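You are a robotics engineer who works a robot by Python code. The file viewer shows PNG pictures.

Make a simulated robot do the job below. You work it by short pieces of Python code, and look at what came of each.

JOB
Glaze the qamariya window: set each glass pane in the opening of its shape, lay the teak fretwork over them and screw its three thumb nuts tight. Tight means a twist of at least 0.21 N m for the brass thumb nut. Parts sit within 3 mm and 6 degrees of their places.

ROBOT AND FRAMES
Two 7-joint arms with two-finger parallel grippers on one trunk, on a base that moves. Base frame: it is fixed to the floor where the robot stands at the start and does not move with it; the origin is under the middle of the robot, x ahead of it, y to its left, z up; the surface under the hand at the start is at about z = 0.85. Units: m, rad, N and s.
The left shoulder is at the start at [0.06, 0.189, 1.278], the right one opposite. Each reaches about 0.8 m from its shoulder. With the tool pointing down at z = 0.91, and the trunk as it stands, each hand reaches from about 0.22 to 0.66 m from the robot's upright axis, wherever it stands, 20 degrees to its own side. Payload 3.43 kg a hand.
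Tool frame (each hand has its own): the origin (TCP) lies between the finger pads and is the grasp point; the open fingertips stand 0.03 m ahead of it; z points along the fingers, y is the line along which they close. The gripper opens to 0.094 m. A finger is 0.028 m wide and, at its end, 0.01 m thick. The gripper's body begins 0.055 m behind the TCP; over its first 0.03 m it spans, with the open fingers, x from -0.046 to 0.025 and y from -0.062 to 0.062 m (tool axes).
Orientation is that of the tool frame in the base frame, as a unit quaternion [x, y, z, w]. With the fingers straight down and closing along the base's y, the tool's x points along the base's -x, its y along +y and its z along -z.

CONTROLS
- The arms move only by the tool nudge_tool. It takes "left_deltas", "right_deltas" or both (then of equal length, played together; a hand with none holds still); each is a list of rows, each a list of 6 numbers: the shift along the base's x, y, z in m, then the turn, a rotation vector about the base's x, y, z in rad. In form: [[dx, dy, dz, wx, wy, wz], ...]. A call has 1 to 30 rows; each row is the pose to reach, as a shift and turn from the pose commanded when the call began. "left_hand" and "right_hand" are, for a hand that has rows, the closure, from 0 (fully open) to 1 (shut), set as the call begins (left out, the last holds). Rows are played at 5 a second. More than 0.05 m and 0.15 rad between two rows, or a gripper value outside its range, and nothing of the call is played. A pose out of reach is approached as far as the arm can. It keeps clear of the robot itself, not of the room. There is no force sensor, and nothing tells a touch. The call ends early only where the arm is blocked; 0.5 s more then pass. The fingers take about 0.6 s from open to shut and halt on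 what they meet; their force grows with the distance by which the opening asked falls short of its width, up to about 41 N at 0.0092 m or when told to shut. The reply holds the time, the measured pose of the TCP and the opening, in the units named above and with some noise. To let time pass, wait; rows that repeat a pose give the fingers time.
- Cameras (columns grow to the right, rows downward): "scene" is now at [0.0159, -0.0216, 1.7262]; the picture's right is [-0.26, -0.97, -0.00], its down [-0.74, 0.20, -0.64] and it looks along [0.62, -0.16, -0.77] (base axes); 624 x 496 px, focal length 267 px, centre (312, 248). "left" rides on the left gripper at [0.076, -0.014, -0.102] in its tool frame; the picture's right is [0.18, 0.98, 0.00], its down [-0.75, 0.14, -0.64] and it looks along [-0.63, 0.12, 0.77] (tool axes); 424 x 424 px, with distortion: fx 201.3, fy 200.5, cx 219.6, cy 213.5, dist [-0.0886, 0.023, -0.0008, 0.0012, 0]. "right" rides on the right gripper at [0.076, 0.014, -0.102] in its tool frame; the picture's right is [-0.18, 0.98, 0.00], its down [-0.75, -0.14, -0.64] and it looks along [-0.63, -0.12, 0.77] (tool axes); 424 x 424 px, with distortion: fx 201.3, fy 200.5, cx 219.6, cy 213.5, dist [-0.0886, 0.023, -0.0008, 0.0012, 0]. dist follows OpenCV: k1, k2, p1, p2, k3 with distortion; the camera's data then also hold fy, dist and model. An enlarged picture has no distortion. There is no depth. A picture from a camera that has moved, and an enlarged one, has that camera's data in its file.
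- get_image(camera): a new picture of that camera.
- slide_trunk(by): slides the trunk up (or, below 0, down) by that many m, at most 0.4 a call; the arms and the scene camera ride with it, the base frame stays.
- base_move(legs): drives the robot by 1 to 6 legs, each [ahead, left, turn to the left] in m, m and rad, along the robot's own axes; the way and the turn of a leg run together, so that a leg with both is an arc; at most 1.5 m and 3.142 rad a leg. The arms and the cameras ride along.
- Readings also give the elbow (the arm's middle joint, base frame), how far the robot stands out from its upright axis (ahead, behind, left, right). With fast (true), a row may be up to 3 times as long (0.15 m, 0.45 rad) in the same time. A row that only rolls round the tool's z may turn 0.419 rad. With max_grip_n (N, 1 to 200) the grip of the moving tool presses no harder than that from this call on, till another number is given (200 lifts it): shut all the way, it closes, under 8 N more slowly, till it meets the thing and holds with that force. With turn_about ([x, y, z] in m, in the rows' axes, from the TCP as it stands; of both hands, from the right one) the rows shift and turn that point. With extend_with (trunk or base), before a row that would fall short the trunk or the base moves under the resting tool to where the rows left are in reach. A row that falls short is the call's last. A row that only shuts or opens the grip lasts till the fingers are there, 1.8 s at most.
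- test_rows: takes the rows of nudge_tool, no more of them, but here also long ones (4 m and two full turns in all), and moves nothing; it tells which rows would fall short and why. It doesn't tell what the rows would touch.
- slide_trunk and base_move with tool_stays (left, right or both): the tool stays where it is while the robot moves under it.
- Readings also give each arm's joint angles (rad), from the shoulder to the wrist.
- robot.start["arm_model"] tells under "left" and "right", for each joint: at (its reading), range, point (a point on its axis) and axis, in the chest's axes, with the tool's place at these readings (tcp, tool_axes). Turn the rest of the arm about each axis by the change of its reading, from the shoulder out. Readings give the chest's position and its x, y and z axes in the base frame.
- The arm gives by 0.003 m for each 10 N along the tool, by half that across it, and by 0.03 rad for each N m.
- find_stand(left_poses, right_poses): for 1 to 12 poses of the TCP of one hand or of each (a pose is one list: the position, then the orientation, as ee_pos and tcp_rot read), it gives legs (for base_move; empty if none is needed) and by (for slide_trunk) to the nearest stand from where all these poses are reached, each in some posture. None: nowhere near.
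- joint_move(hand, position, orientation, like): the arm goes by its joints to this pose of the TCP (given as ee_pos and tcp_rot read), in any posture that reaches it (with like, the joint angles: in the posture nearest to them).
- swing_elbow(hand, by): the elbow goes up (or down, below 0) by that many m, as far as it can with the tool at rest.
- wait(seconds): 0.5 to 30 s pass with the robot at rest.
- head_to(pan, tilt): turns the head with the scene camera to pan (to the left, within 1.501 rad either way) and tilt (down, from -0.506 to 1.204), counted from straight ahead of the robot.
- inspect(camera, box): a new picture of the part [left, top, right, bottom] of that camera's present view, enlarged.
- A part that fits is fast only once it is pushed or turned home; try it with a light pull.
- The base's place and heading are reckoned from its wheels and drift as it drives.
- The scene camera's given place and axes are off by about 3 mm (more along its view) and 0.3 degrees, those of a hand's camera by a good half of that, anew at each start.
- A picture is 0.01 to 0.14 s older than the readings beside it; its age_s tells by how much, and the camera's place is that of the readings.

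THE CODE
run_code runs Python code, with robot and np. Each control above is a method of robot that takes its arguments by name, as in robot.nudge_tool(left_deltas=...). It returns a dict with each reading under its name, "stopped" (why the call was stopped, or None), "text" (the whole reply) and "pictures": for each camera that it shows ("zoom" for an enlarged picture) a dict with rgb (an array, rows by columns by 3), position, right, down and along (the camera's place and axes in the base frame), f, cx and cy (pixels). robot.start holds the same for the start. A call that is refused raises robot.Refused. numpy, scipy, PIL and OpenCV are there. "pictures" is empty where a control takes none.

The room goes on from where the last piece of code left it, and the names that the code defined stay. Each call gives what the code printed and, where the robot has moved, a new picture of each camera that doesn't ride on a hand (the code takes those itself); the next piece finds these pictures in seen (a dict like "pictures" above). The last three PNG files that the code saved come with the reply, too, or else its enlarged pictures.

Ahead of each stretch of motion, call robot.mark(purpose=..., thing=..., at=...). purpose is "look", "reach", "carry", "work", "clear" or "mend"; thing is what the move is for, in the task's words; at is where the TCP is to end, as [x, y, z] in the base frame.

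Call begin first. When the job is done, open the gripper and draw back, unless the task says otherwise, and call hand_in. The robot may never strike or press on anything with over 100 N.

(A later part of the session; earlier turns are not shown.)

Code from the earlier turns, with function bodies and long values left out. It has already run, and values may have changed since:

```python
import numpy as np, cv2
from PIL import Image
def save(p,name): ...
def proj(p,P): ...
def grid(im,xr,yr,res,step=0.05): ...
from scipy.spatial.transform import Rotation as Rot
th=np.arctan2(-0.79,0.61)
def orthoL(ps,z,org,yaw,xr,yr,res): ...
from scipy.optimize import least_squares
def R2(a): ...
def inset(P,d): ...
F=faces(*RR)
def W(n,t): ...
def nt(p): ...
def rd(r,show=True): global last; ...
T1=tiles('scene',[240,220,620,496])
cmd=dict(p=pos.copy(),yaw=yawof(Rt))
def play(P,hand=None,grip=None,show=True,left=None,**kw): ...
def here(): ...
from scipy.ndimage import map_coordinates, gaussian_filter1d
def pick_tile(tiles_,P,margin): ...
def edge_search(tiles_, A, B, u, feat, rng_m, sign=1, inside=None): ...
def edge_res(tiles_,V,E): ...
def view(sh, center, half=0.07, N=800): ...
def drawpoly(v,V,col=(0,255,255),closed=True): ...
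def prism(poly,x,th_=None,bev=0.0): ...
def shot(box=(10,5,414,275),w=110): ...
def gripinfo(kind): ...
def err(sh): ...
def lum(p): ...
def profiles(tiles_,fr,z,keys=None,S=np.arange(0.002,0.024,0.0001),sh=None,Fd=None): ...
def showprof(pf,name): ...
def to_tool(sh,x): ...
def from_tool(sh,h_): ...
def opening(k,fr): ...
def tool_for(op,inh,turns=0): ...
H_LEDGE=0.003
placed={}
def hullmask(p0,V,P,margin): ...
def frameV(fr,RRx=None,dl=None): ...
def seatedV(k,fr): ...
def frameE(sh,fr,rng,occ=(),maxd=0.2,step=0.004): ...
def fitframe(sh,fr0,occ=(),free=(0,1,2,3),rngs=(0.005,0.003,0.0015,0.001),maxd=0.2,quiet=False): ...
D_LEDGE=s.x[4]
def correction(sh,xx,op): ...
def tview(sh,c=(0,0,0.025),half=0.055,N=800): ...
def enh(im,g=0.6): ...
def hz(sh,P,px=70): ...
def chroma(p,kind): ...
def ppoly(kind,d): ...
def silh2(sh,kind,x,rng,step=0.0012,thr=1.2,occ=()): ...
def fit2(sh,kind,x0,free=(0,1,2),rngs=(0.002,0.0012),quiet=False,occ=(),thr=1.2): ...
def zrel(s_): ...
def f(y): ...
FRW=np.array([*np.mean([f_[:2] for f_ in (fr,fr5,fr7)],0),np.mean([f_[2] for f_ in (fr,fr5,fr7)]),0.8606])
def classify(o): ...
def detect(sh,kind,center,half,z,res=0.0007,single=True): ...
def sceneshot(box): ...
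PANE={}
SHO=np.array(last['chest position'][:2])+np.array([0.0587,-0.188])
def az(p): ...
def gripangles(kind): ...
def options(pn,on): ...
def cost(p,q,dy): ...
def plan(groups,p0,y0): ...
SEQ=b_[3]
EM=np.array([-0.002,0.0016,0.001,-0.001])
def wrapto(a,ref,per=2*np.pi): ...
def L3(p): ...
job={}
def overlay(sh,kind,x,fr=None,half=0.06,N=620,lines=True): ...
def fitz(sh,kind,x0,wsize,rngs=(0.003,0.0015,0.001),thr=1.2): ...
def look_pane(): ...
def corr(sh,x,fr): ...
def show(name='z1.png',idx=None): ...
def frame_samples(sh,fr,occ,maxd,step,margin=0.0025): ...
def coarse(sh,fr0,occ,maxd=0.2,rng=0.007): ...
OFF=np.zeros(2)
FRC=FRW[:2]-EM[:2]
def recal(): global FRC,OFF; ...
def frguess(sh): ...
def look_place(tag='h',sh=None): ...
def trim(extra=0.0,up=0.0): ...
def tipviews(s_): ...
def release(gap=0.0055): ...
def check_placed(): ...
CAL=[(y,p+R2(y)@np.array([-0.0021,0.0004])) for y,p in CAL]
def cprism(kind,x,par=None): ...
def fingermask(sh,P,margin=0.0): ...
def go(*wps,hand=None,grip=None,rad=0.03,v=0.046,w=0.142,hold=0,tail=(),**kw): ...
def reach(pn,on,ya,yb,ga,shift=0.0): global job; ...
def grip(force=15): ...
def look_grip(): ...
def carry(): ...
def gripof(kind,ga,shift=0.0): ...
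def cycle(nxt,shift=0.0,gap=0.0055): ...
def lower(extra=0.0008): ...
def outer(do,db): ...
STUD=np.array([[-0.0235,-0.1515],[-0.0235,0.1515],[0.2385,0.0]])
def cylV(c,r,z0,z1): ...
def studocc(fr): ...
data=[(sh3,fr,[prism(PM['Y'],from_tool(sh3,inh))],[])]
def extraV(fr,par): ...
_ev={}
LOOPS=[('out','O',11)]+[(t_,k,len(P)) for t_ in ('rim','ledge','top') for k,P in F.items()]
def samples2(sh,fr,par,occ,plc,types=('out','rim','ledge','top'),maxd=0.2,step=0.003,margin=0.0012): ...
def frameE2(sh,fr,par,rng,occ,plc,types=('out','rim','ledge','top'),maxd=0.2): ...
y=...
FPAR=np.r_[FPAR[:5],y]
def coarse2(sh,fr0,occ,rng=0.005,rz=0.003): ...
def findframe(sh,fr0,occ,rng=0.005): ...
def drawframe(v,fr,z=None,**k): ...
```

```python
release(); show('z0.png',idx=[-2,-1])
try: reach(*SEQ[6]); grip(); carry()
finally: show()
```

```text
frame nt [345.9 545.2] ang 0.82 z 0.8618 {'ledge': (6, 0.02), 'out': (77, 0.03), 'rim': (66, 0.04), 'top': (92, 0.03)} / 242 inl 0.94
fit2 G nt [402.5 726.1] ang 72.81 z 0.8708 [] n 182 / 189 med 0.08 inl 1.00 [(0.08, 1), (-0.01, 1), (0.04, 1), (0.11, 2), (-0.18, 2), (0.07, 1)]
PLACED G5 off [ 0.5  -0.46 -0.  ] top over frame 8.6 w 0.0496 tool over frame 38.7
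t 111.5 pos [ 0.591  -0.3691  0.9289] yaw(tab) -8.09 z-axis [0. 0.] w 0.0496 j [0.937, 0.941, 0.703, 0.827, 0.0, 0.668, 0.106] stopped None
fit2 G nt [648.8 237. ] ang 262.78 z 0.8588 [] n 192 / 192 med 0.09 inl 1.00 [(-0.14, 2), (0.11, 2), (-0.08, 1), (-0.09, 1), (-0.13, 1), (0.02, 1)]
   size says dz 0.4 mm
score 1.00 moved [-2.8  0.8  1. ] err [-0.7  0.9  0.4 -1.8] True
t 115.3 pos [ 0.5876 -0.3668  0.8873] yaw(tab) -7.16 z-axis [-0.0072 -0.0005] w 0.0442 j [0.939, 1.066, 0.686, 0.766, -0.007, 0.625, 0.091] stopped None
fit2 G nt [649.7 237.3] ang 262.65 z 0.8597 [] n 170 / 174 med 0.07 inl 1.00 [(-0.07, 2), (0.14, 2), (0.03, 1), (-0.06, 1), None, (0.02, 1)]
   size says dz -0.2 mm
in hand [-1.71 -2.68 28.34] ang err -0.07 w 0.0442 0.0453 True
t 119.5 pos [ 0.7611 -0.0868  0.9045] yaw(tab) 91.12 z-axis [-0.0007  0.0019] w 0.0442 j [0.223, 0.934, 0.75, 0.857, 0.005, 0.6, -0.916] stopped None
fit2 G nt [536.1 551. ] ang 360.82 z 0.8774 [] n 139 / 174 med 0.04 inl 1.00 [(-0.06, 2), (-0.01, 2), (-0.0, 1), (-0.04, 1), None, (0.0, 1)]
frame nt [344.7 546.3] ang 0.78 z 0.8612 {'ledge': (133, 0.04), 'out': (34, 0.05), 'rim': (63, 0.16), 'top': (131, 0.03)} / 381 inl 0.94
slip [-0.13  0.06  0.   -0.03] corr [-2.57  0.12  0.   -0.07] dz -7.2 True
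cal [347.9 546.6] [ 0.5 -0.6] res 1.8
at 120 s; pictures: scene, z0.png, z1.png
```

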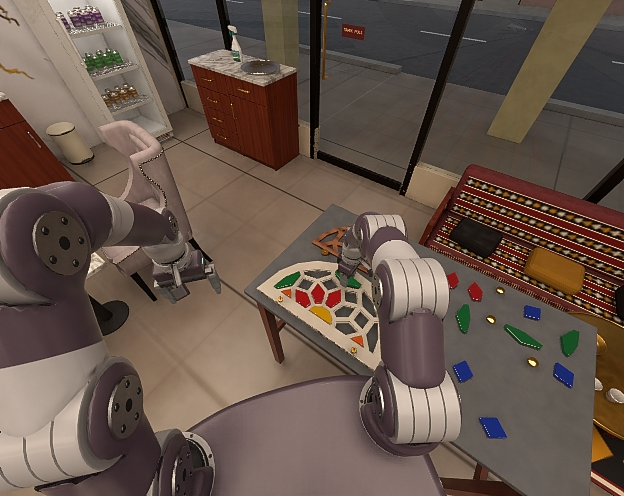

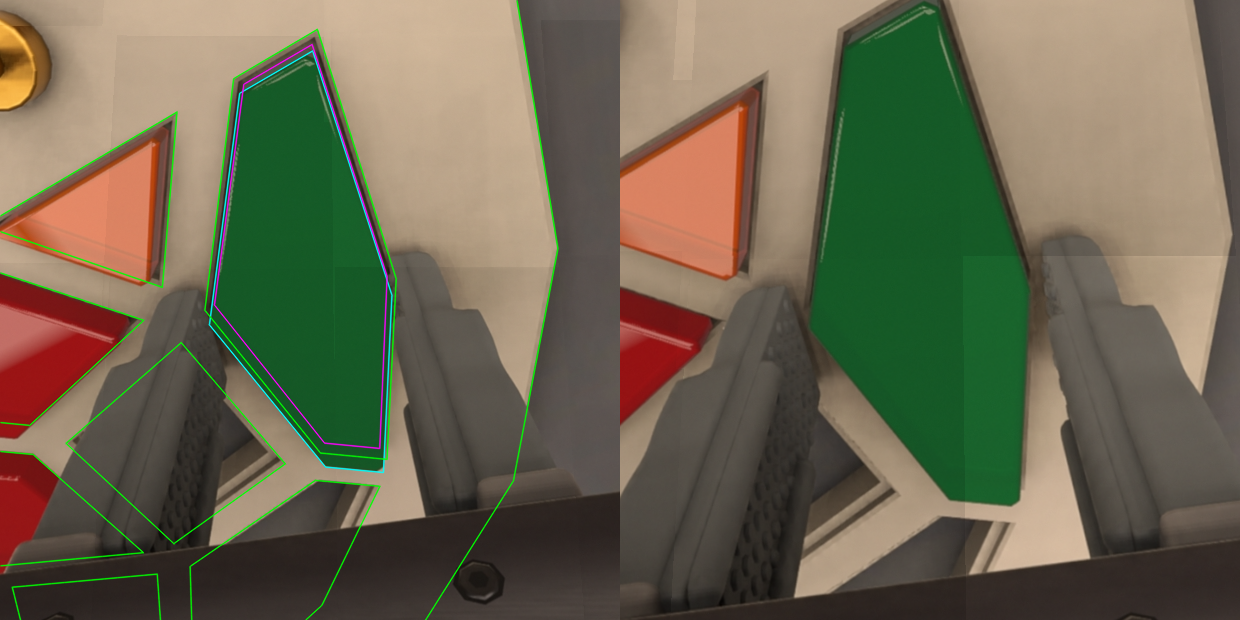

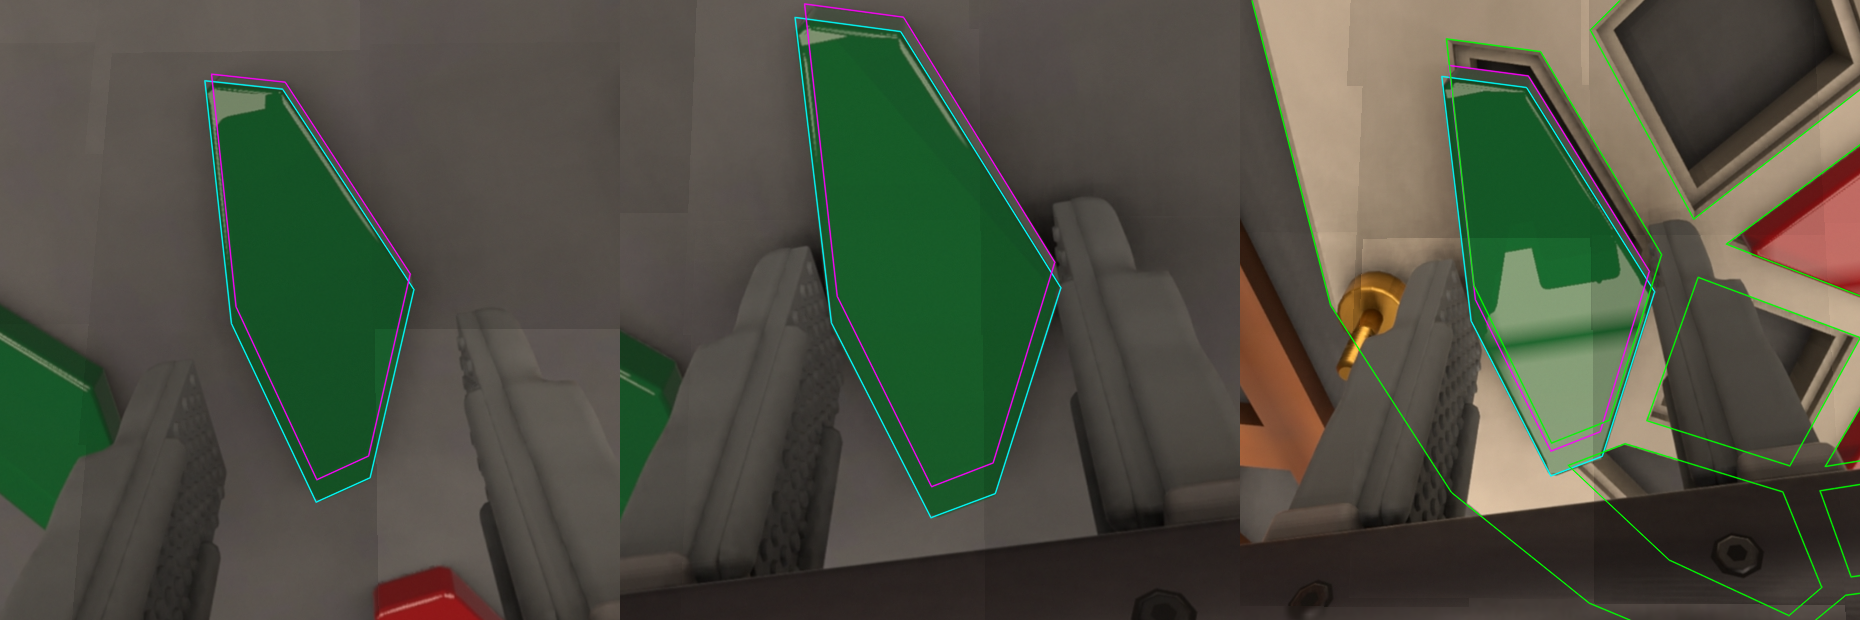

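```python
cycle(SEQ[7])
```

```text
fit2 G nt [533.8 547.8] ang 360.80 z 0.8708 [] n 174 / 174 med 0.08 inl 0.95 [(-0.19, 2), (0.43, 2), (-0.07, 1), (-0.08, 1), None, (0.03, 1)]
frame nt [343.9 546.2] ang 0.84 z 0.8610 {'ledge': (114, 0.04), 'out': (34, 0.02), 'rim': (59, 0.03), 'top': (119, 0.03)} / 340 inl 0.94
slip [-0.13  0.09  0.   -0.09] corr [ 0.94  0.83  0.   -0.05] dz -0.8 True
seat ok True
frame nt [345.  546.7] ang 0.73 z 0.8616 {'ledge': (117, 0.04), 'out': (33, 0.02), 'rim': (58, 0.04), 'top': (114, 0.03)} / 341 inl 0.95
fit2 G nt [535.  548.3] ang 360.85 z 0.8706 [] n 146 / 174 med 0.03 inl 1.00 [(-0.34, 2), (0.18, 2), (-0.05, 1), (-0.02, 1), None, (0.02, 1)]
PLACED G3 off [ 0.04 -0.74  0.12] top over frame 9.0 w 0.0497 tool over frame 38.1
t 125.0 pos [ 0.5255 -0.4267  0.9287] yaw(tab) 12.09 z-axis [-0.0049  0.0039] w 0.0497 j [1.112, 1.0, 0.658, 0.747, -0.003, 0.74, -0.417] stopped None
fit2 G nt [656.6 151.3] ang 282.48 z 0.8583 [] n 192 / 192 med 0.07 inl 1.00 [(-0.03, 2), (0.2, 2), (0.07, 1), (-0.0, 1), (0.03, 1), (0.08, 1)]
   size says dz -0.5 mm
score 0.99 moved [-2.7  0.3  0.5] err [-3.4  0.7 -0.1 -1.5] True
t 129.2 pos [ 0.5249 -0.4242  0.8863] yaw(tab) 12.34 z-axis [-0.0012  0.0026] w 0.0445 j [1.11, 1.138, 0.625, 0.677, -0.002, 0.703, -0.426] stopped None
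fit2 G nt [656.5 152. ] ang 282.37 z 0.8578 [] n 177 / 178 med 0.07 inl 1.00 [(-0.08, 2), (0.13, 2), (-0.02, 1), (-0.11, 1), None, (-0.0, 1)]
   size says dz 0.4 mm
in hand [ 0.43 -2.69 27.93] ang err 0.07 w 0.0445 0.0453 True
t 134.3 pos [0.8268 0.0114 0.9049] yaw(tab) 127.21 z-axis [-0.0032 -0.0024] w 0.0445 j [0.005, 1.168, 0.559, 0.628, -0.007, 0.787, -1.318] stopped None
fit2 G nt [497.4 660.1] ang 396.85 z 0.8776 [] n 178 / 178 med 0.16 inl 0.81 [(-0.42, 2), (0.44, 2), (-0.15, 1), (-0.16, 1), None, (-0.06, 1)]
frame nt [345.1 544.9] ang 0.74 z 0.8610 {'ledge': (50, 0.01), 'out': (35, 0.03), 'rim': (99, 0.07), 'top': (124, 0.04)} / 329 inl 0.93
slip [ 0.2   0.11  0.   -0.13] corr [-1.49 -1.05  0.   -0.24] dz -7.6 True
cal [347.9 546.5] [ 0.5 -0.5] res 1.6
at 134 s; pictures: scene, z0.png, z1.png
```

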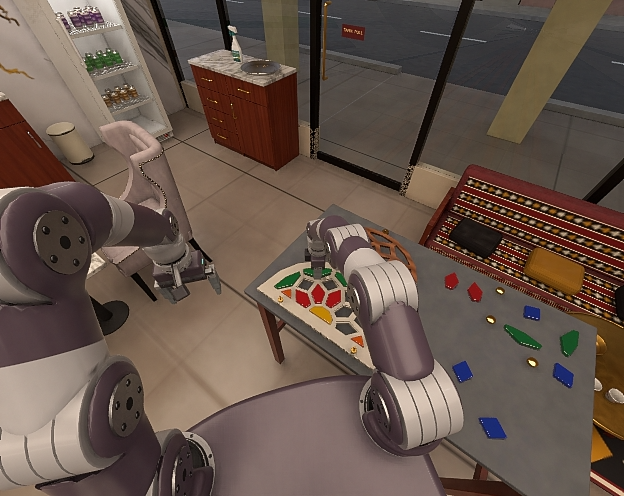

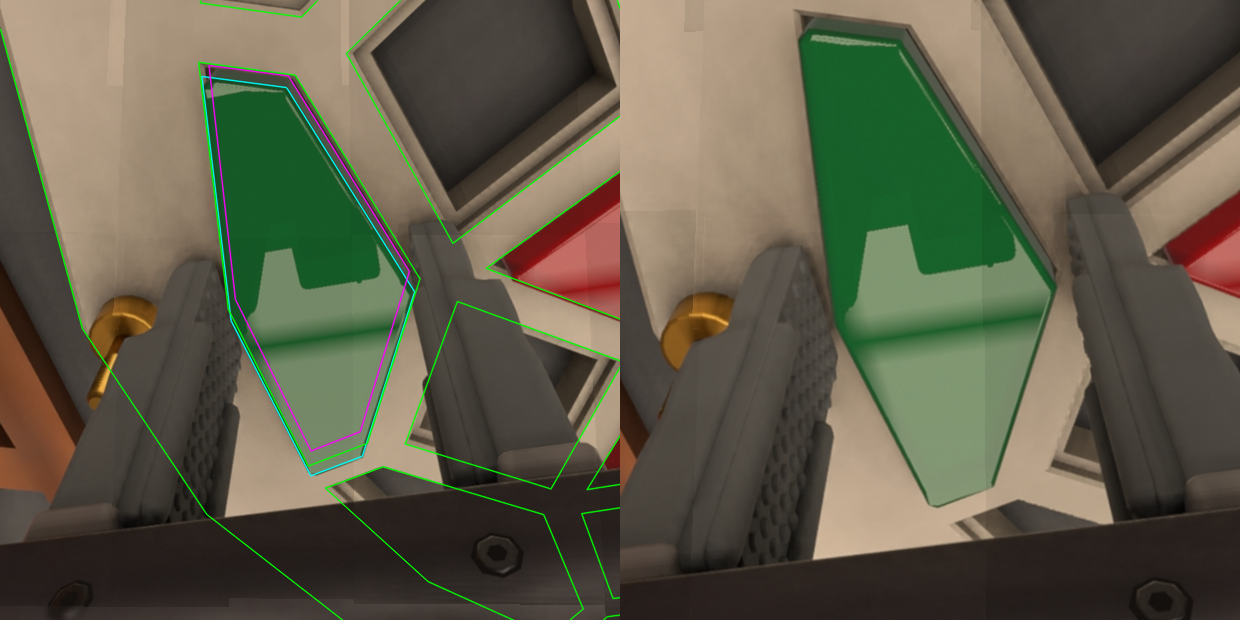

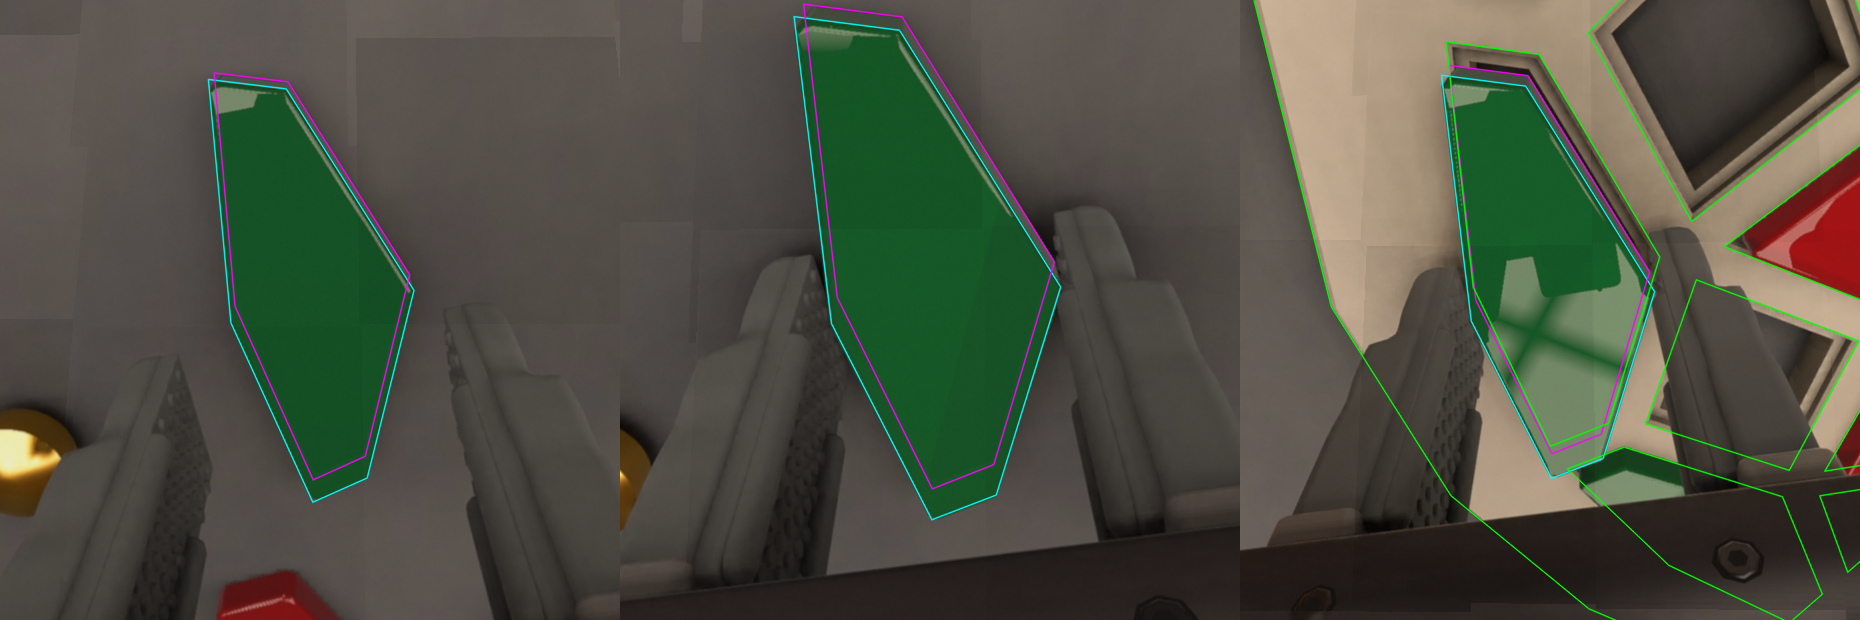

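```python
def lower(extra=0.0008):
    assert job['okH']; h0=here(); cr,dz=job['cr']*[0.82,0.82,1,1],job['dz']; D=dz-extra
    play(np.array([h0+cr*a+[0,0,D*b,0] for a,b in ((0.8,0.1),(1,0.35),(1,0.7),(1,0.93),(1,1))]),show=False)
    look_place('s'); d_=np.linalg.norm(job['cr'][:2]); job['okS']=job['okH'] and ((d_<0.0009 and job['dz']>-0.0022) or (d_<0.0013 and job['dz']>-0.0015))
cycle(SEQ[8])
```

```text
fit2 G nt [498.3 659. ] ang 396.53 z 0.8702 [] n 176 / 176 med 0.11 inl 1.00 [(-0.11, 2), (-0.01, 2), (-0.07, 1), (-0.16, 1), None, (-0.1, 1)]
frame nt [345.6 545.3] ang 0.84 z 0.8606 {'ledge': (48, 0.02), 'out': (34, 0.03), 'rim': (99, 0.06), 'top': (132, 0.04)} / 321 inl 0.94
slip [-0.03  0.06  0.   -0.06] corr [-0.41  0.73  0.    0.25] dz -0.6 True
seat ok True
frame nt [345.6 546.6] ang 0.77 z 0.8612 {'ledge': (49, 0.02), 'out': (33, 0.02), 'rim': (96, 0.06), 'top': (118, 0.03)} / 318 inl 0.91
fit2 G nt [498.1 660.4] ang 396.62 z 0.8702 [] n 136 / 178 med 0.07 inl 1.00 [None, (-0.16, 2), (0.0, 1), (-0.07, 1), None, (-0.07, 1)]
PLACED G4 off [ 0.41  0.15 -0.16] top over frame 9.3 w 0.0495 tool over frame 37.5
t 141.2 pos [ 0.2287 -0.3052  0.9292] yaw(tab) 48.31 z-axis [ 0.0019 -0.0041] w 0.0495 j [1.805, 0.454, 1.096, 1.316, 0.005, 0.272, -1.754] stopped None
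fit2 B nt [382.9 -10.3] ang 177.09 z 0.8600 [] n 140 / 140 med 0.14 inl 1.00 [(-0.19, 1), (-0.1, 1), (-0.15, 2), (-0.11, 1)]
   size says dz 1.4 mm
score 1.03 moved [-1.4 -3.  -0.3] err [-1.3  0.6  2.2  0.7] True
t 144.8 pos [ 0.2248 -0.3087  0.8872] yaw(tab) 47.85 z-axis [-0.0018  0.0041] w 0.0453 j [1.808, 0.618, 1.089, 1.204, -0.012, 0.234, -1.731] stopped None
fit2 B nt [381.8  -9.7] ang 177.08 z 0.8593 [] n 110 / 110 med 0.05 inl 1.00 [(-0.06, 1), (0.24, 1), (-0.04, 2), (0.02, 1)]
   size says dz 0.6 mm
in hand [-0.79  0.12 27.81] ang err 0.14 w 0.0453 0.046 True
t 149.8 pos [ 0.7678 -0.0225  0.905 ] yaw(tab) 69.71 z-axis [-0.0003  0.002 ] w 0.0453 j [0.084, 0.913, 0.778, 0.864, 0.003, 0.585, -0.403] stopped None
fit2 B nt [487.1 594.1] ang 199.01 z 0.8766 [] n 110 / 110 med 0.04 inl 1.00 [(-0.03, 1), (0.18, 1), (-0.03, 2), (0.03, 1)]
frame nt [345.9 546.1] ang 0.84 z 0.8604 {'ledge': (81, 0.03), 'rim': (154, 0.04), 'top': (137, 0.01)} / 393 inl 0.95
slip [-0.01  0.    0.   -0.01] corr [-0.22  0.38  0.   -0.18] dz -7.2 True
cal [347.8 546.5] [ 0.5 -0.4] res 1.6
at 150 s; pictures: scene, z0.png, z1.png
```

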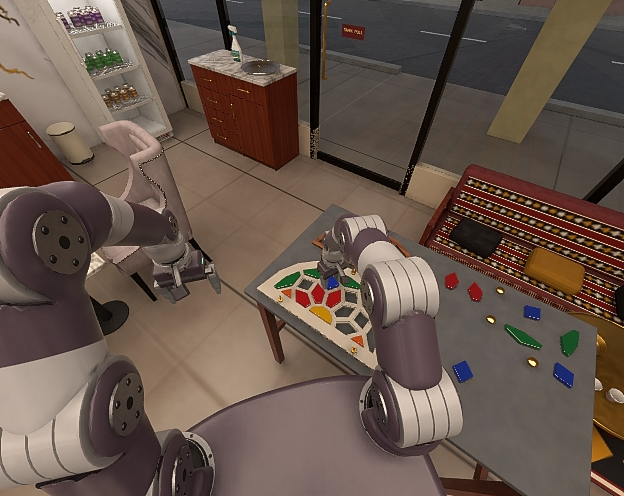

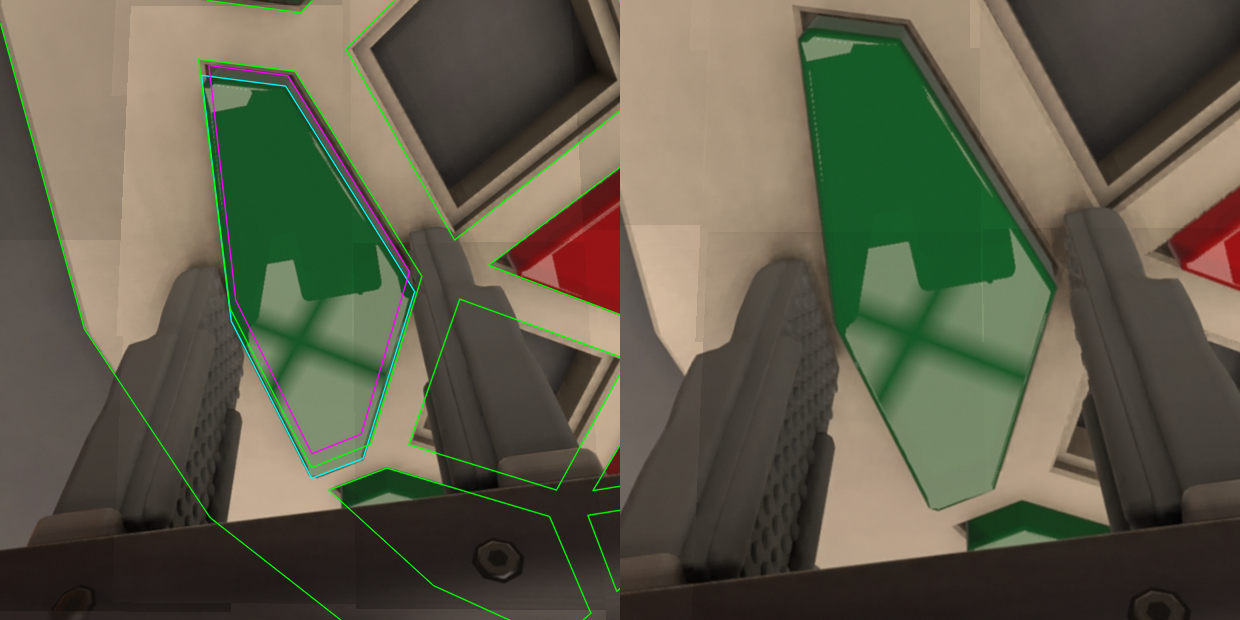

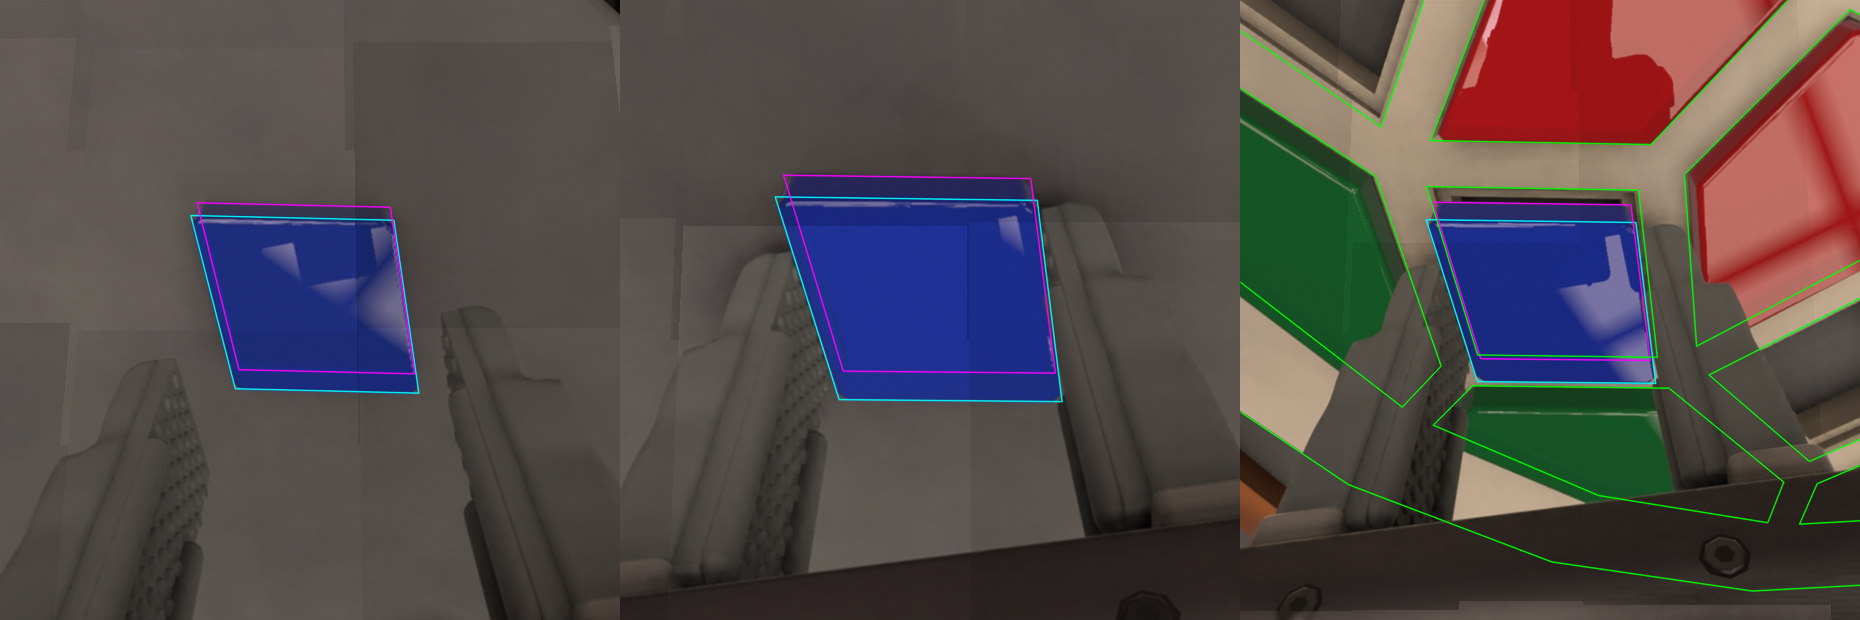

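```python
cycle(SEQ[9],gap=0.0045)
```

```text
fit2 B nt [486.5 594.5] ang 199.03 z 0.8726 [] n 110 / 110 med 0.03 inl 1.00 [(-0.03, 1), (0.18, 1), (-0.02, 2), (0.03, 1)]
frame nt [345.2 546.4] ang 0.81 z 0.8620 {'ledge': (77, 0.05), 'rim': (140, 0.05), 'top': (131, 0.02)} / 366 inl 0.96
slip [-0.   -0.02 -0.    0.04] corr [-0.39  0.28  0.   -0.17] dz -1.6 True
seat ok True
frame nt [345. 546.] ang 0.86 z 0.8600 {'ledge': (77, 0.03), 'rim': (140, 0.04), 'top': (132, 0.01)} / 366 inl 0.96
fit2 B nt [486.5 594.5] ang 198.74 z 0.8690 [] n 140 / 140 med 0.09 inl 1.00 [(-0.13, 1), (-0.04, 1), (-0.12, 2), (-0.08, 1)]
PLACED B3 off [ 0.68  0.39 -0.13] top over frame 9.5 w 0.0502 tool over frame 38.3
t 155.1 pos [ 0.3755 -0.3169  0.9286] yaw(tab) 46.14 z-axis [-0.0037  0.0062] w 0.0502 j [1.372, 0.469, 1.093, 1.276, -0.003, 0.309, -1.271] stopped None
fit2 B nt [478.1  99.6] ang 96.84 z 0.8584 [] n 140 / 140 med 0.04 inl 1.00 [(0.06, 1), (0.01, 1), (0.06, 1), (0.02, 2)]
   size says dz -0.4 mm
score 0.98 moved [-2.1 -0.9  0.4] err [-0.7  0.3  0.1  1.9] True
t 159.4 pos [ 0.3721 -0.3166  0.887 ] yaw(tab) 46.14 z-axis [-0.0038  0.0042] w 0.0455 j [1.382, 0.618, 1.098, 1.183, -0.005, 0.246, -1.279] stopped None
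fit2 B nt [475.6 101. ] ang 96.88 z 0.8588 [] n 117 / 117 med 0.03 inl 1.00 [(0.01, 1), (-0.05, 1), (0.07, 1), (-0.04, 2)]
   size says dz 0.4 mm
in hand [-1.03  0.07 27.92] ang err 0.31 w 0.0455 0.046 True
t 164.5 pos [0.7924 0.0669 0.9067] yaw(tab) 4.02 z-axis [-0.0018  0.0008] w 0.0455 j [-0.105, 1.007, 0.688, 0.777, 0.002, 0.672, 0.932] stopped None
fit2 B nt [432.9 667.5] ang 55.14 z 0.8786 [] n 117 / 117 med 0.01 inl 1.00 [(0.01, 1), (0.0, 1), (0.04, 1), (-0.01, 2)]
frame nt [347.5 545.7] ang 0.87 z 0.8604 {'ledge': (6, 0.08), 'rim': (148, 0.03), 'top': (116, 0.01)} / 270 inl 0.89
slip [-0.09 -0.05  0.    0.02] corr [ 0.01 -0.32  0.   -0.25] dz -9.2 True
cal [347.8 546.5] [ 0.5 -0.4] res 1.6
at 164 s; pictures: scene, z0.png, z1.png
```

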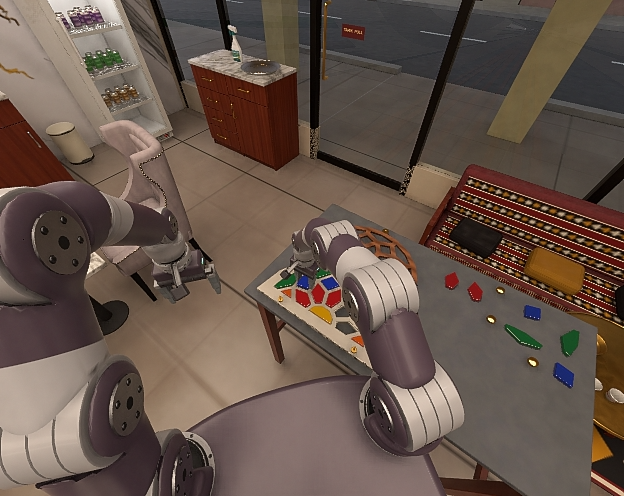

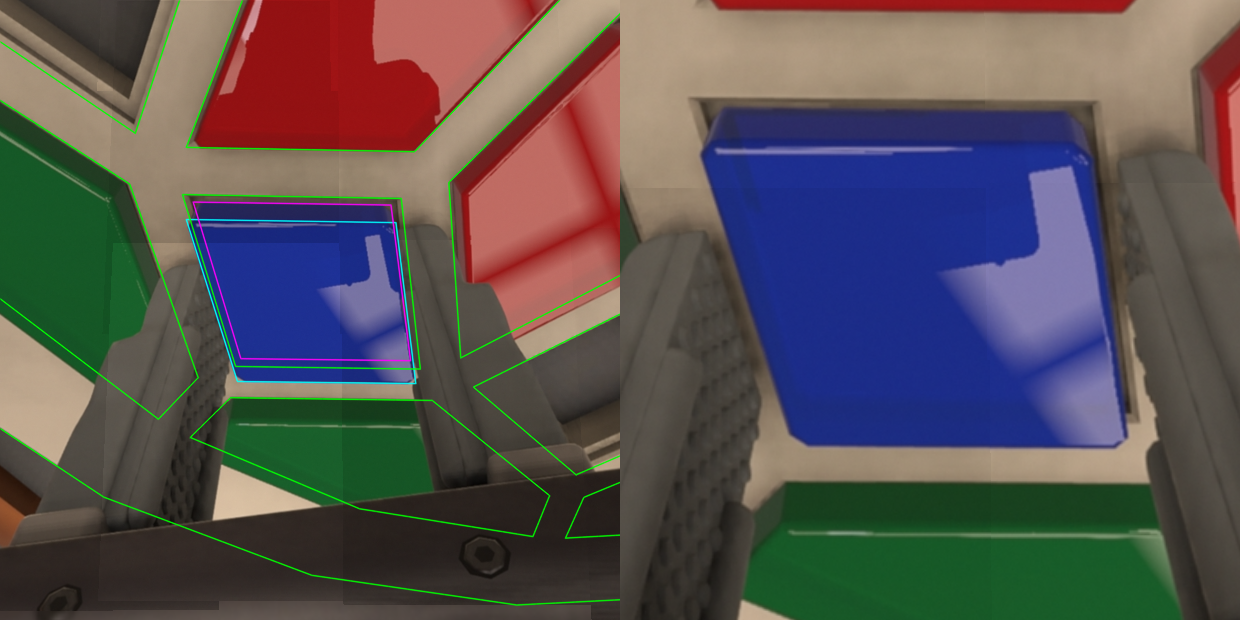

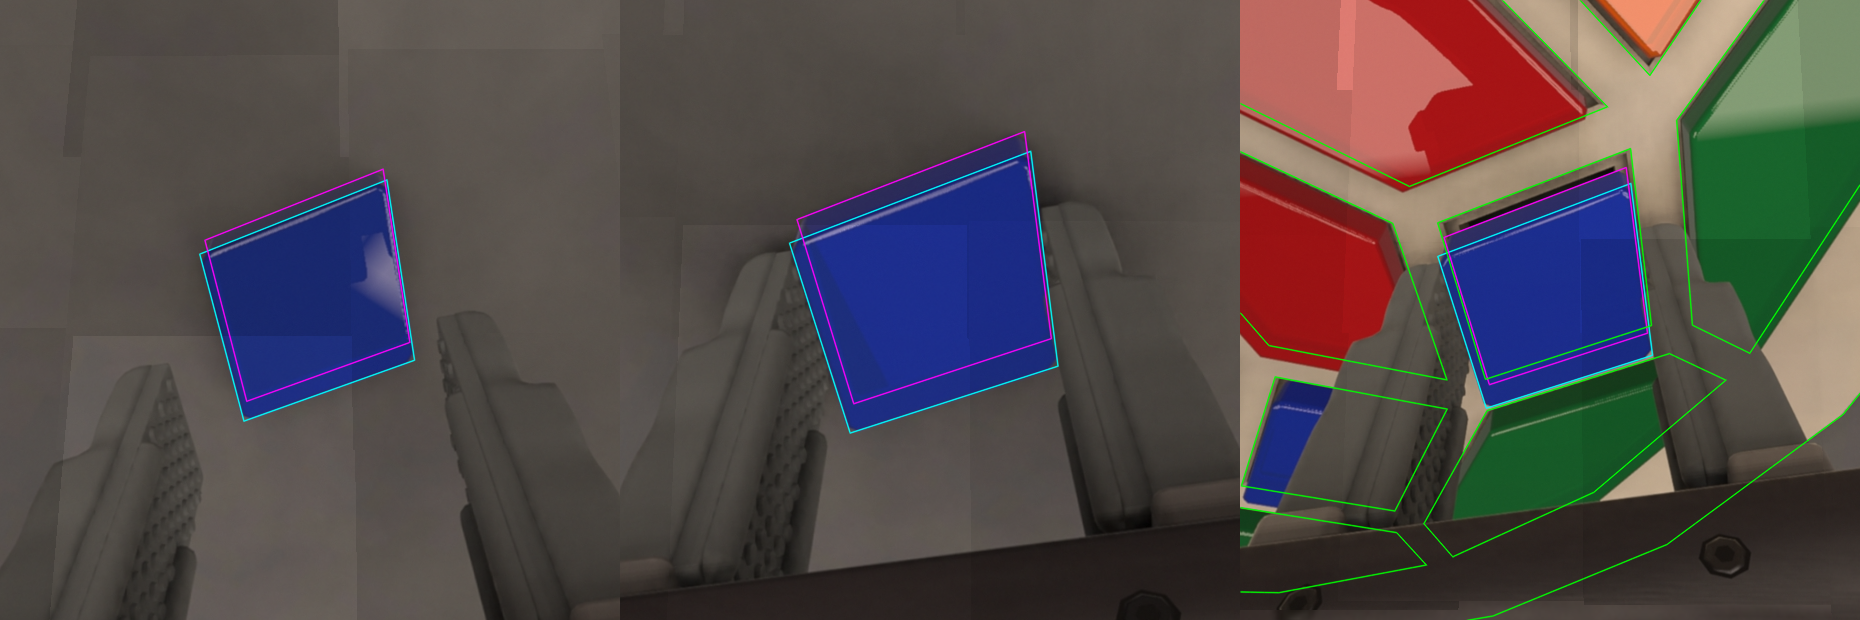

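```python
cycle(None,gap=0.0045)
SHO1=SHO.copy(); DB=W(0.198,-0.086); SHO=SHO1+DB
b_=plan([(['KD','KE'],['K1','K2']),(['GC','GE'],['G1','G2']),(['BC','BD'],['B1','B2'])],cmd['p']+np.r_[DB,0],cmd['yaw'])
SEQ2=b_[3]; print(b_[0],DB,nt(SHO),last['robot x, y, heading'])
for pn,on,ya,yb,ga in SEQ2: print(pn,on,np.round(np.degrees([ya-th,yb-th,ga,ya-az(PANE[pn]),yb-az(opening(on,FRW))])),round(np.linalg.norm(PANE[pn][:2]-SHO),3),round(np.linalg.norm(opening(on,FRW)[:2]-SHO),3))
```

```text
fit2 B nt [432.4 667.4] ang 54.59 z 0.8710 [] n 117 / 117 med 0.02 inl 1.00 [(0.02, 1), (0.02, 1), (0.03, 1), (0.01, 2)]
frame nt [346.4 545.4] ang 0.86 z 0.8613 {'rim': (141, 0.04), 'top': (110, 0.03)} / 251 inl 0.95
slip [-0.06 -0.05 -0.   -0.  ] corr [-0.52 -0.07  0.    0.27] dz -0.7 True
seat ok True
frame nt [345.2 545.9] ang 0.77 z 0.8612 {'ledge': (1, 0.04), 'rim': (136, 0.04), 'top': (107, 0.02)} / 244 inl 0.97
fit2 B nt [431.7 667.7] ang 54.55 z 0.8702 [] n 140 / 140 med 0.11 inl 1.00 [(-0.13, 1), (-0.12, 1), (-0.1, 1), (-0.1, 2)]
PLACED B4 off [ 0.71  0.28 -0.23] top over frame 9.6 w 0.0504 tool over frame 36.3
153.9505205319496 [ 0.05294068 -0.20927801] [0.37038084 0.17520777] [0.251, 0.2126, -0.018]
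KD K2 [ 93.  55.  90.  85. -25.] 0.418 0.323
KE K1 [109.  19.  90. 113. -69.] 0.418 0.283
GC G2 [ 85.  55.  90. 116.  -9.] 0.388 0.296
GE G1 [-10.  19.  90.  29. -60.] 0.524 0.198
BC B1 [  -1.   -2. -129.   48.  -78.] 0.427 0.263
BD B2 [   7.  -68.  -51.   32. -138.] 0.498 0.351
at 166 s; pictures: scene, z0.png
```

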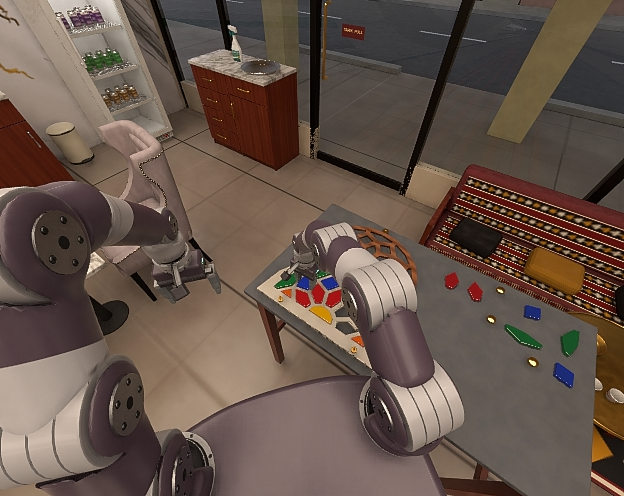

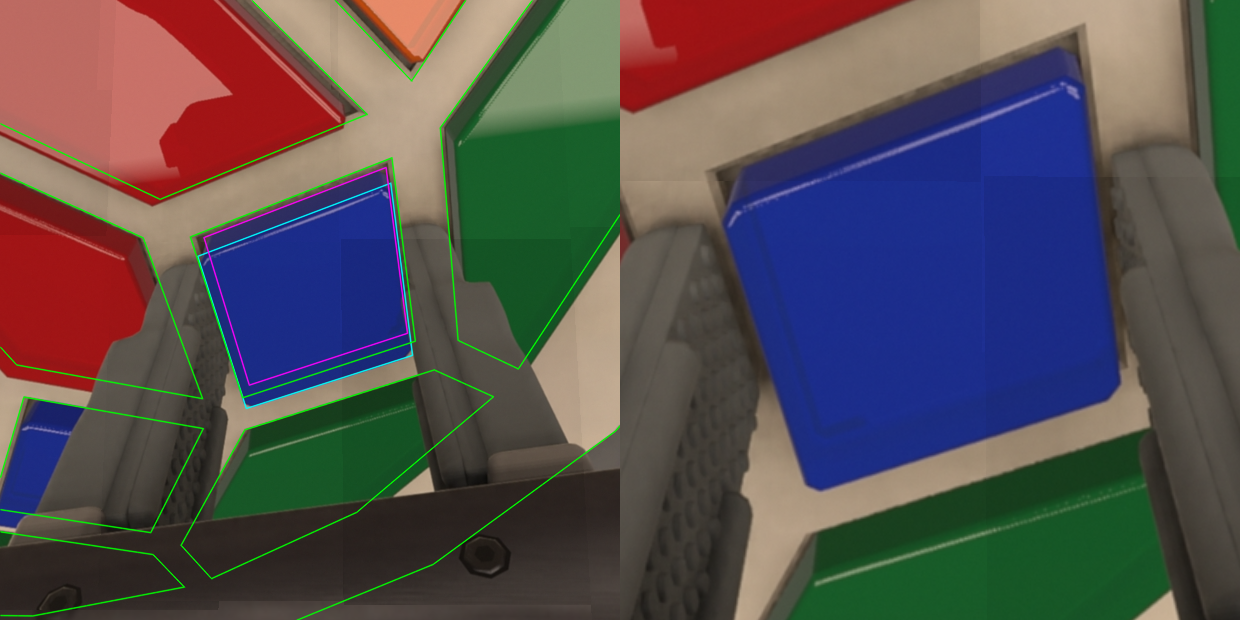

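```python
def test(xy,z,yaw,label=''):
    h0=here(); t1=np.r_[np.asarray(xy)-h0[:2],0.947-h0[2],0,0,yaw-h0[3]]; t2=t1.copy(); t2[2]=z-h0[2]
    r=robot.test_rows(right_deltas=[[0,0,0.947-h0[2],0,0,0],[float(v) for v in t1],[float(v) for v in t2]]); print(label,r['text'][:300].replace('\n',' '))
for pn,on,ya,yb,ga in SEQ2:
    if pn in('GE','BD'): test(PANE[pn][:2]-DB,0.886,ya,pn)
    if on in('G1','B1'): test(opening(on,FRW)[:2]-DB,0.897,yb,on)
for i,c_ in enumerate(STUD@R2(FRW[2]).T+FRW[:2]): test(c_-DB,0.915,th+0.8,'stud%d'%i)
test(W(0.715,0.53)-DB,0.885,th+0.3,'fret')
test(W(0.845,0.078)-DB,0.885,th+0.3,'nut')
```

```text
GE every row is in reach
G1 every row is in reach
B1 every row is in reach
BD every row is in reach
stud0 every row is in reach
stud1 right hand would fall short: row 2, 3 (row 2: the arm would meet the other arm; short by 0.099 m and 0.227 rad; the last pose is in reach with the trunk moved by 0.1 m; with extend_with the robot looks for a place from which the rows are in reach)
stud2 every row is in reach
fret every row is in reach
nut every row is in reach
at 166 s; pictures: scene
```

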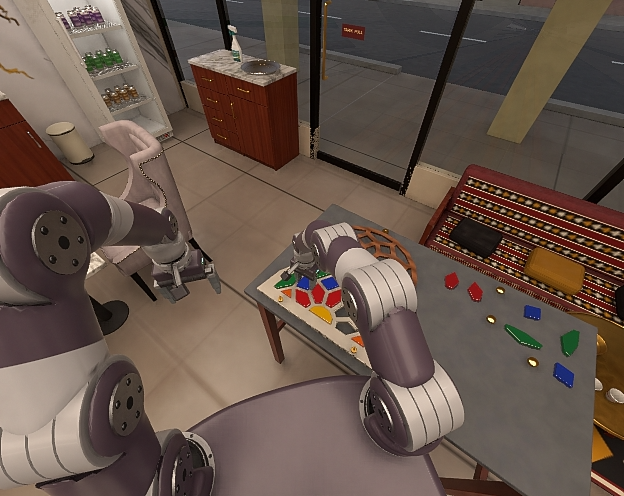

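```python
pn,on,ya,yb,ga=SEQ2[0]; g,w=gripof('K',ga); gp=PANE[pn][:2]+R2(PANE[pn][2])@g
robot.mark(purpose='reach',thing='red glass pane',at=L3(np.r_[gp,0.887]))
h0=here(); go(np.r_[h0[:2],0.947,h0[3]],np.r_[gp-DB-EM[:2],0.947,ya],rad=0.04)
b0=last
leg=R2(0.014)@DB
r=rd(robot.base_move(legs=[[float(leg[0]),float(leg[1]),0.0]])); print(r['text'])
```

```text
t 169.9 pos [ 0.6177 -0.2717  0.9457] yaw(tab) 93.18 z-axis [0. 0.] w 0.0504 j [0.75, 0.656, 0.902, 1.052, 0.0, 0.531, -1.475] stopped None
t 172.2 pos [ 0.6698 -0.4803  0.9467] yaw(tab) 92.93 z-axis [-0.0019 -0.0007] w 0.0504 j [0.749, 0.651, 0.902, 1.056, -0.002, 0.531, -1.473] stopped None
clock: 172.2
left_ee_pos: [0.7236, 0.1603, 1.1696]
left_tcp_rot: [0.007, 1.0, 0.0, -0.001]
left_width: 0.094
left_joint angles: [-0.07, 0.372, 0.019, 2.033, -0.002, 0.719, 0.07]
left_elbow: [0.5183, 0.181, 1.5569]
right_ee_pos: [0.6698, -0.4803, 0.9467]
right_tcp_rot: [-0.347, 0.938, 0.0, -0.001]
right_width: 0.0504
right_joint angles: [0.749, 0.651, 0.902, 1.056, -0.002, 0.531, -1.473]
right_elbow: [0.5494, -0.3627, 1.3659]
trunk travel left (down, up): [-0.846, 0.144]
robot x, y, heading: [0.3047, 0.0033, -0.014]
stands out: [0.461, 0.256, 0.262, 0.539]
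chest position: [0.3095, 0.0035, 1.2749]
chest axes: [[0.9999, -0.0164, -0.0015], [0.0164, 0.9999, 0.0008], [0.0015, -0.0008, 1.0]]
head pan, tilt: [-0.262, 0.878]
at 172 s; pictures: scene
```

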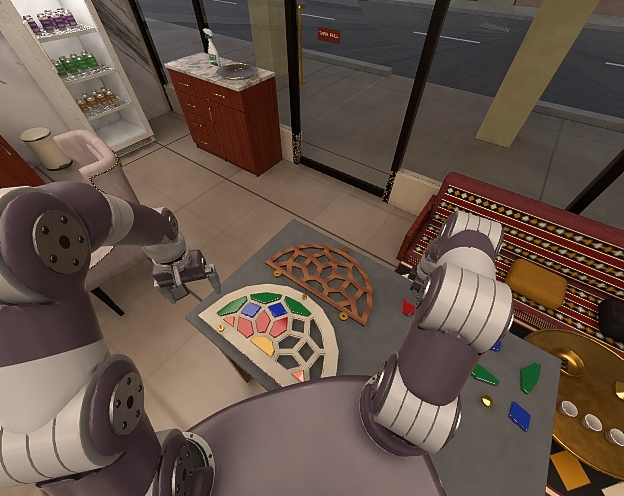

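```python
cmd['p'][:2]+=np.array(r['right_ee_pos'][:2])-np.array(b0['right_ee_pos'][:2]); cmd['yaw']+=np.radians(92.93-93.18); print(cmd)
SHO=np.array(last['chest position'][:2])+R2(-0.015)@np.array([0.0587,-0.188]); print(nt(SHO))
S2=sceneshot([190,235,400,400])
def sceneframe(S,fr0,plc,types=('out','ledge'),occ=()):
    x=np.array(fr0,float)
    for rg in (0.008,0.004,0.002,0.0015):
        E=frameE2(S,x,FPAR,rg,occ,plc,types if rg<0.003 else ('out',),maxd=2)
        s=least_squares(lambda y:edge_res(S['tiles'],extraV(np.r_[y,x[3]],FPAR),E),x[:3],loss='cauchy',f_scale=max(0.3,rg*150),x_scale=1e-3); x[:3]=s.x
    print('scene frame',np.round(nt(x)*1000,1),'%.2f'%np.degrees(x[2]-th),len(s.fun),E['tot'],np.median(abs(s.fun))); return x
fS1=sceneframe(dict(tiles=T1),np.r_[W(0.343,0.549),FRW[2],0.862],[]); fS2=sceneframe(S2,fS1,list(placed))
dF=fS2-fS1; print(dF*1000)
job=dict(pn=pn,on=on,ya=ya,yb=yb,ga=ga,kind='K',g=g,w=w,ims=[],shift=0,name='red glass pane')
look_pane()
xr=(0.26,0.9);yr=(0.25,0.85)
o=orthoL([S2['full']]+S2['tiles'],0.87,(0,0),th,xr,yr,0.0006); Image.fromarray(grid(o,xr,yr,0.0006)).save('o.png'); show()
```

```text
{'p': array([ 0.67110123, -0.48036035,  0.947     ]), 'yaw': np.float64(0.7076251866530503)}
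[0.3700154  0.17591043]
scene frame [342.7 548.5] 0.47 1318 1324 0.35676628422413226
scene frame [342.2 549.7] 0.30 664 756 0.20866030901379126
[ 0.62291399  1.13207242 -2.934571    0.        ]
fit2 K nt [780.7 233.4] ang 363.55 z 0.8590 [] n 143 / 143 med 0.15 inl 1.00 [(-0.14, 2), (-0.14, 2), (-0.13, 1), (-0.3, 1), (-0.13, 1)]
   size says dz 1.9 mm
score 0.97 moved [-4.9  0.6  0.4] err [-2.9  1.6 -0.1 -2.7] True
at 172 s; pictures: o.png, z1.png
```

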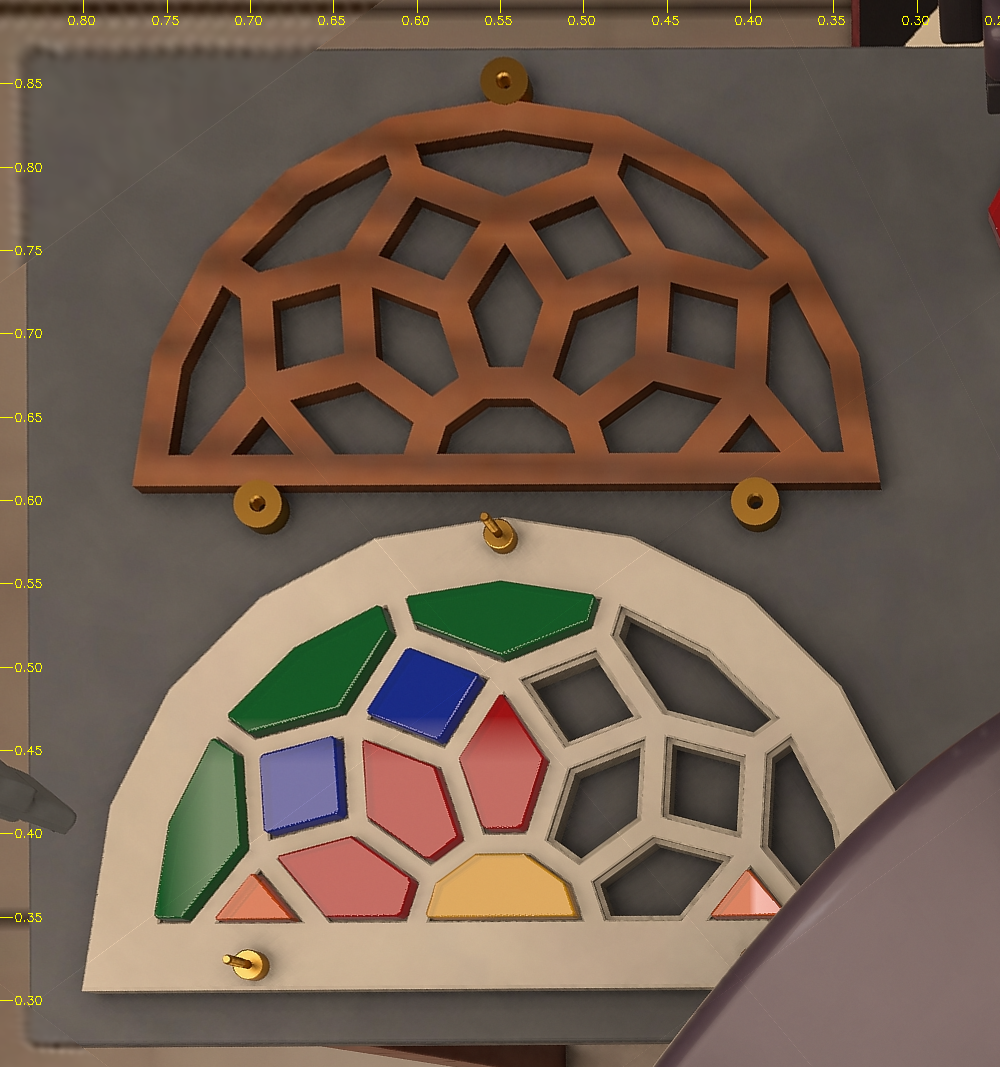

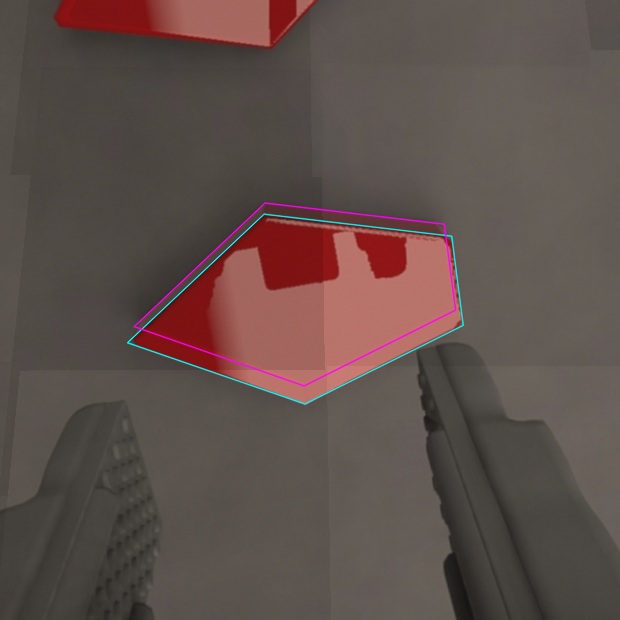

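```python
CAL=[(y_,p_+dF[:2]) for y_,p_ in CAL[-4:]]; FRC=FRC+dF[:2]; FRW[2]+=dF[2]*0.5
def recal():
    global FRC
    FRC=np.mean([p_-R2(y_)@OFF for y_,p_ in CAL[-3:]],0); print('cal',np.round(nt(FRC)*1000,1))
ZG=0.8872; ZH=0.9085
for k in PANE: PANE[k][:2]+=[-0.0025,0.0003]
try: grip(); carry()
finally: show()
```

```text
t 176.4 pos [ 0.6659 -0.4792  0.8867] yaw(tab) 93.91 z-axis [-0.0019 -0.0007] w 0.0794 j [0.752, 0.84, 0.89, 0.953, -0.002, 0.459, -1.491] stopped None
fit2 K nt [781.8 232.8] ang 363.30 z 0.8596 [] n 151 / 151 med 0.07 inl 1.00 [(-0.09, 2), (-0.05, 2), (-0.03, 1), (-0.15, 1), (0.04, 1)]
   size says dz 1.1 mm
in hand [ 1.01  3.94 28.04] ang err -0.35 w 0.0794 0.0818 True
t 180.8 pos [ 0.6505 -0.039   0.907 ] yaw(tab) 55.42 z-axis [ 0.0001 -0.004 ] w 0.0794 j [-0.489, 0.487, 1.141, 1.307, -0.014, 0.208, 0.433] stopped None
fit2 K nt [424.2 489.8] ang 325.25 z 0.8787 [] n 151 / 151 med 0.03 inl 1.00 [(-0.03, 2), (0.03, 2), (0.02, 1), (-0.0, 1), (0.09, 1)]
frame nt [346.3 546. ] ang 0.74 z 0.8609 {'ledge': (179, 0.05), 'out': (55, 0.08), 'rim': (97, 0.04), 'top': (207, 0.03)} / 578 inl 0.99
slip [-0.09 -0.02  0.    0.27] corr [ 1.   -0.6   0.   -0.24] dz -8.7 True
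cal [347.6 547.9]
at 181 s; pictures: scene, z1.png
```

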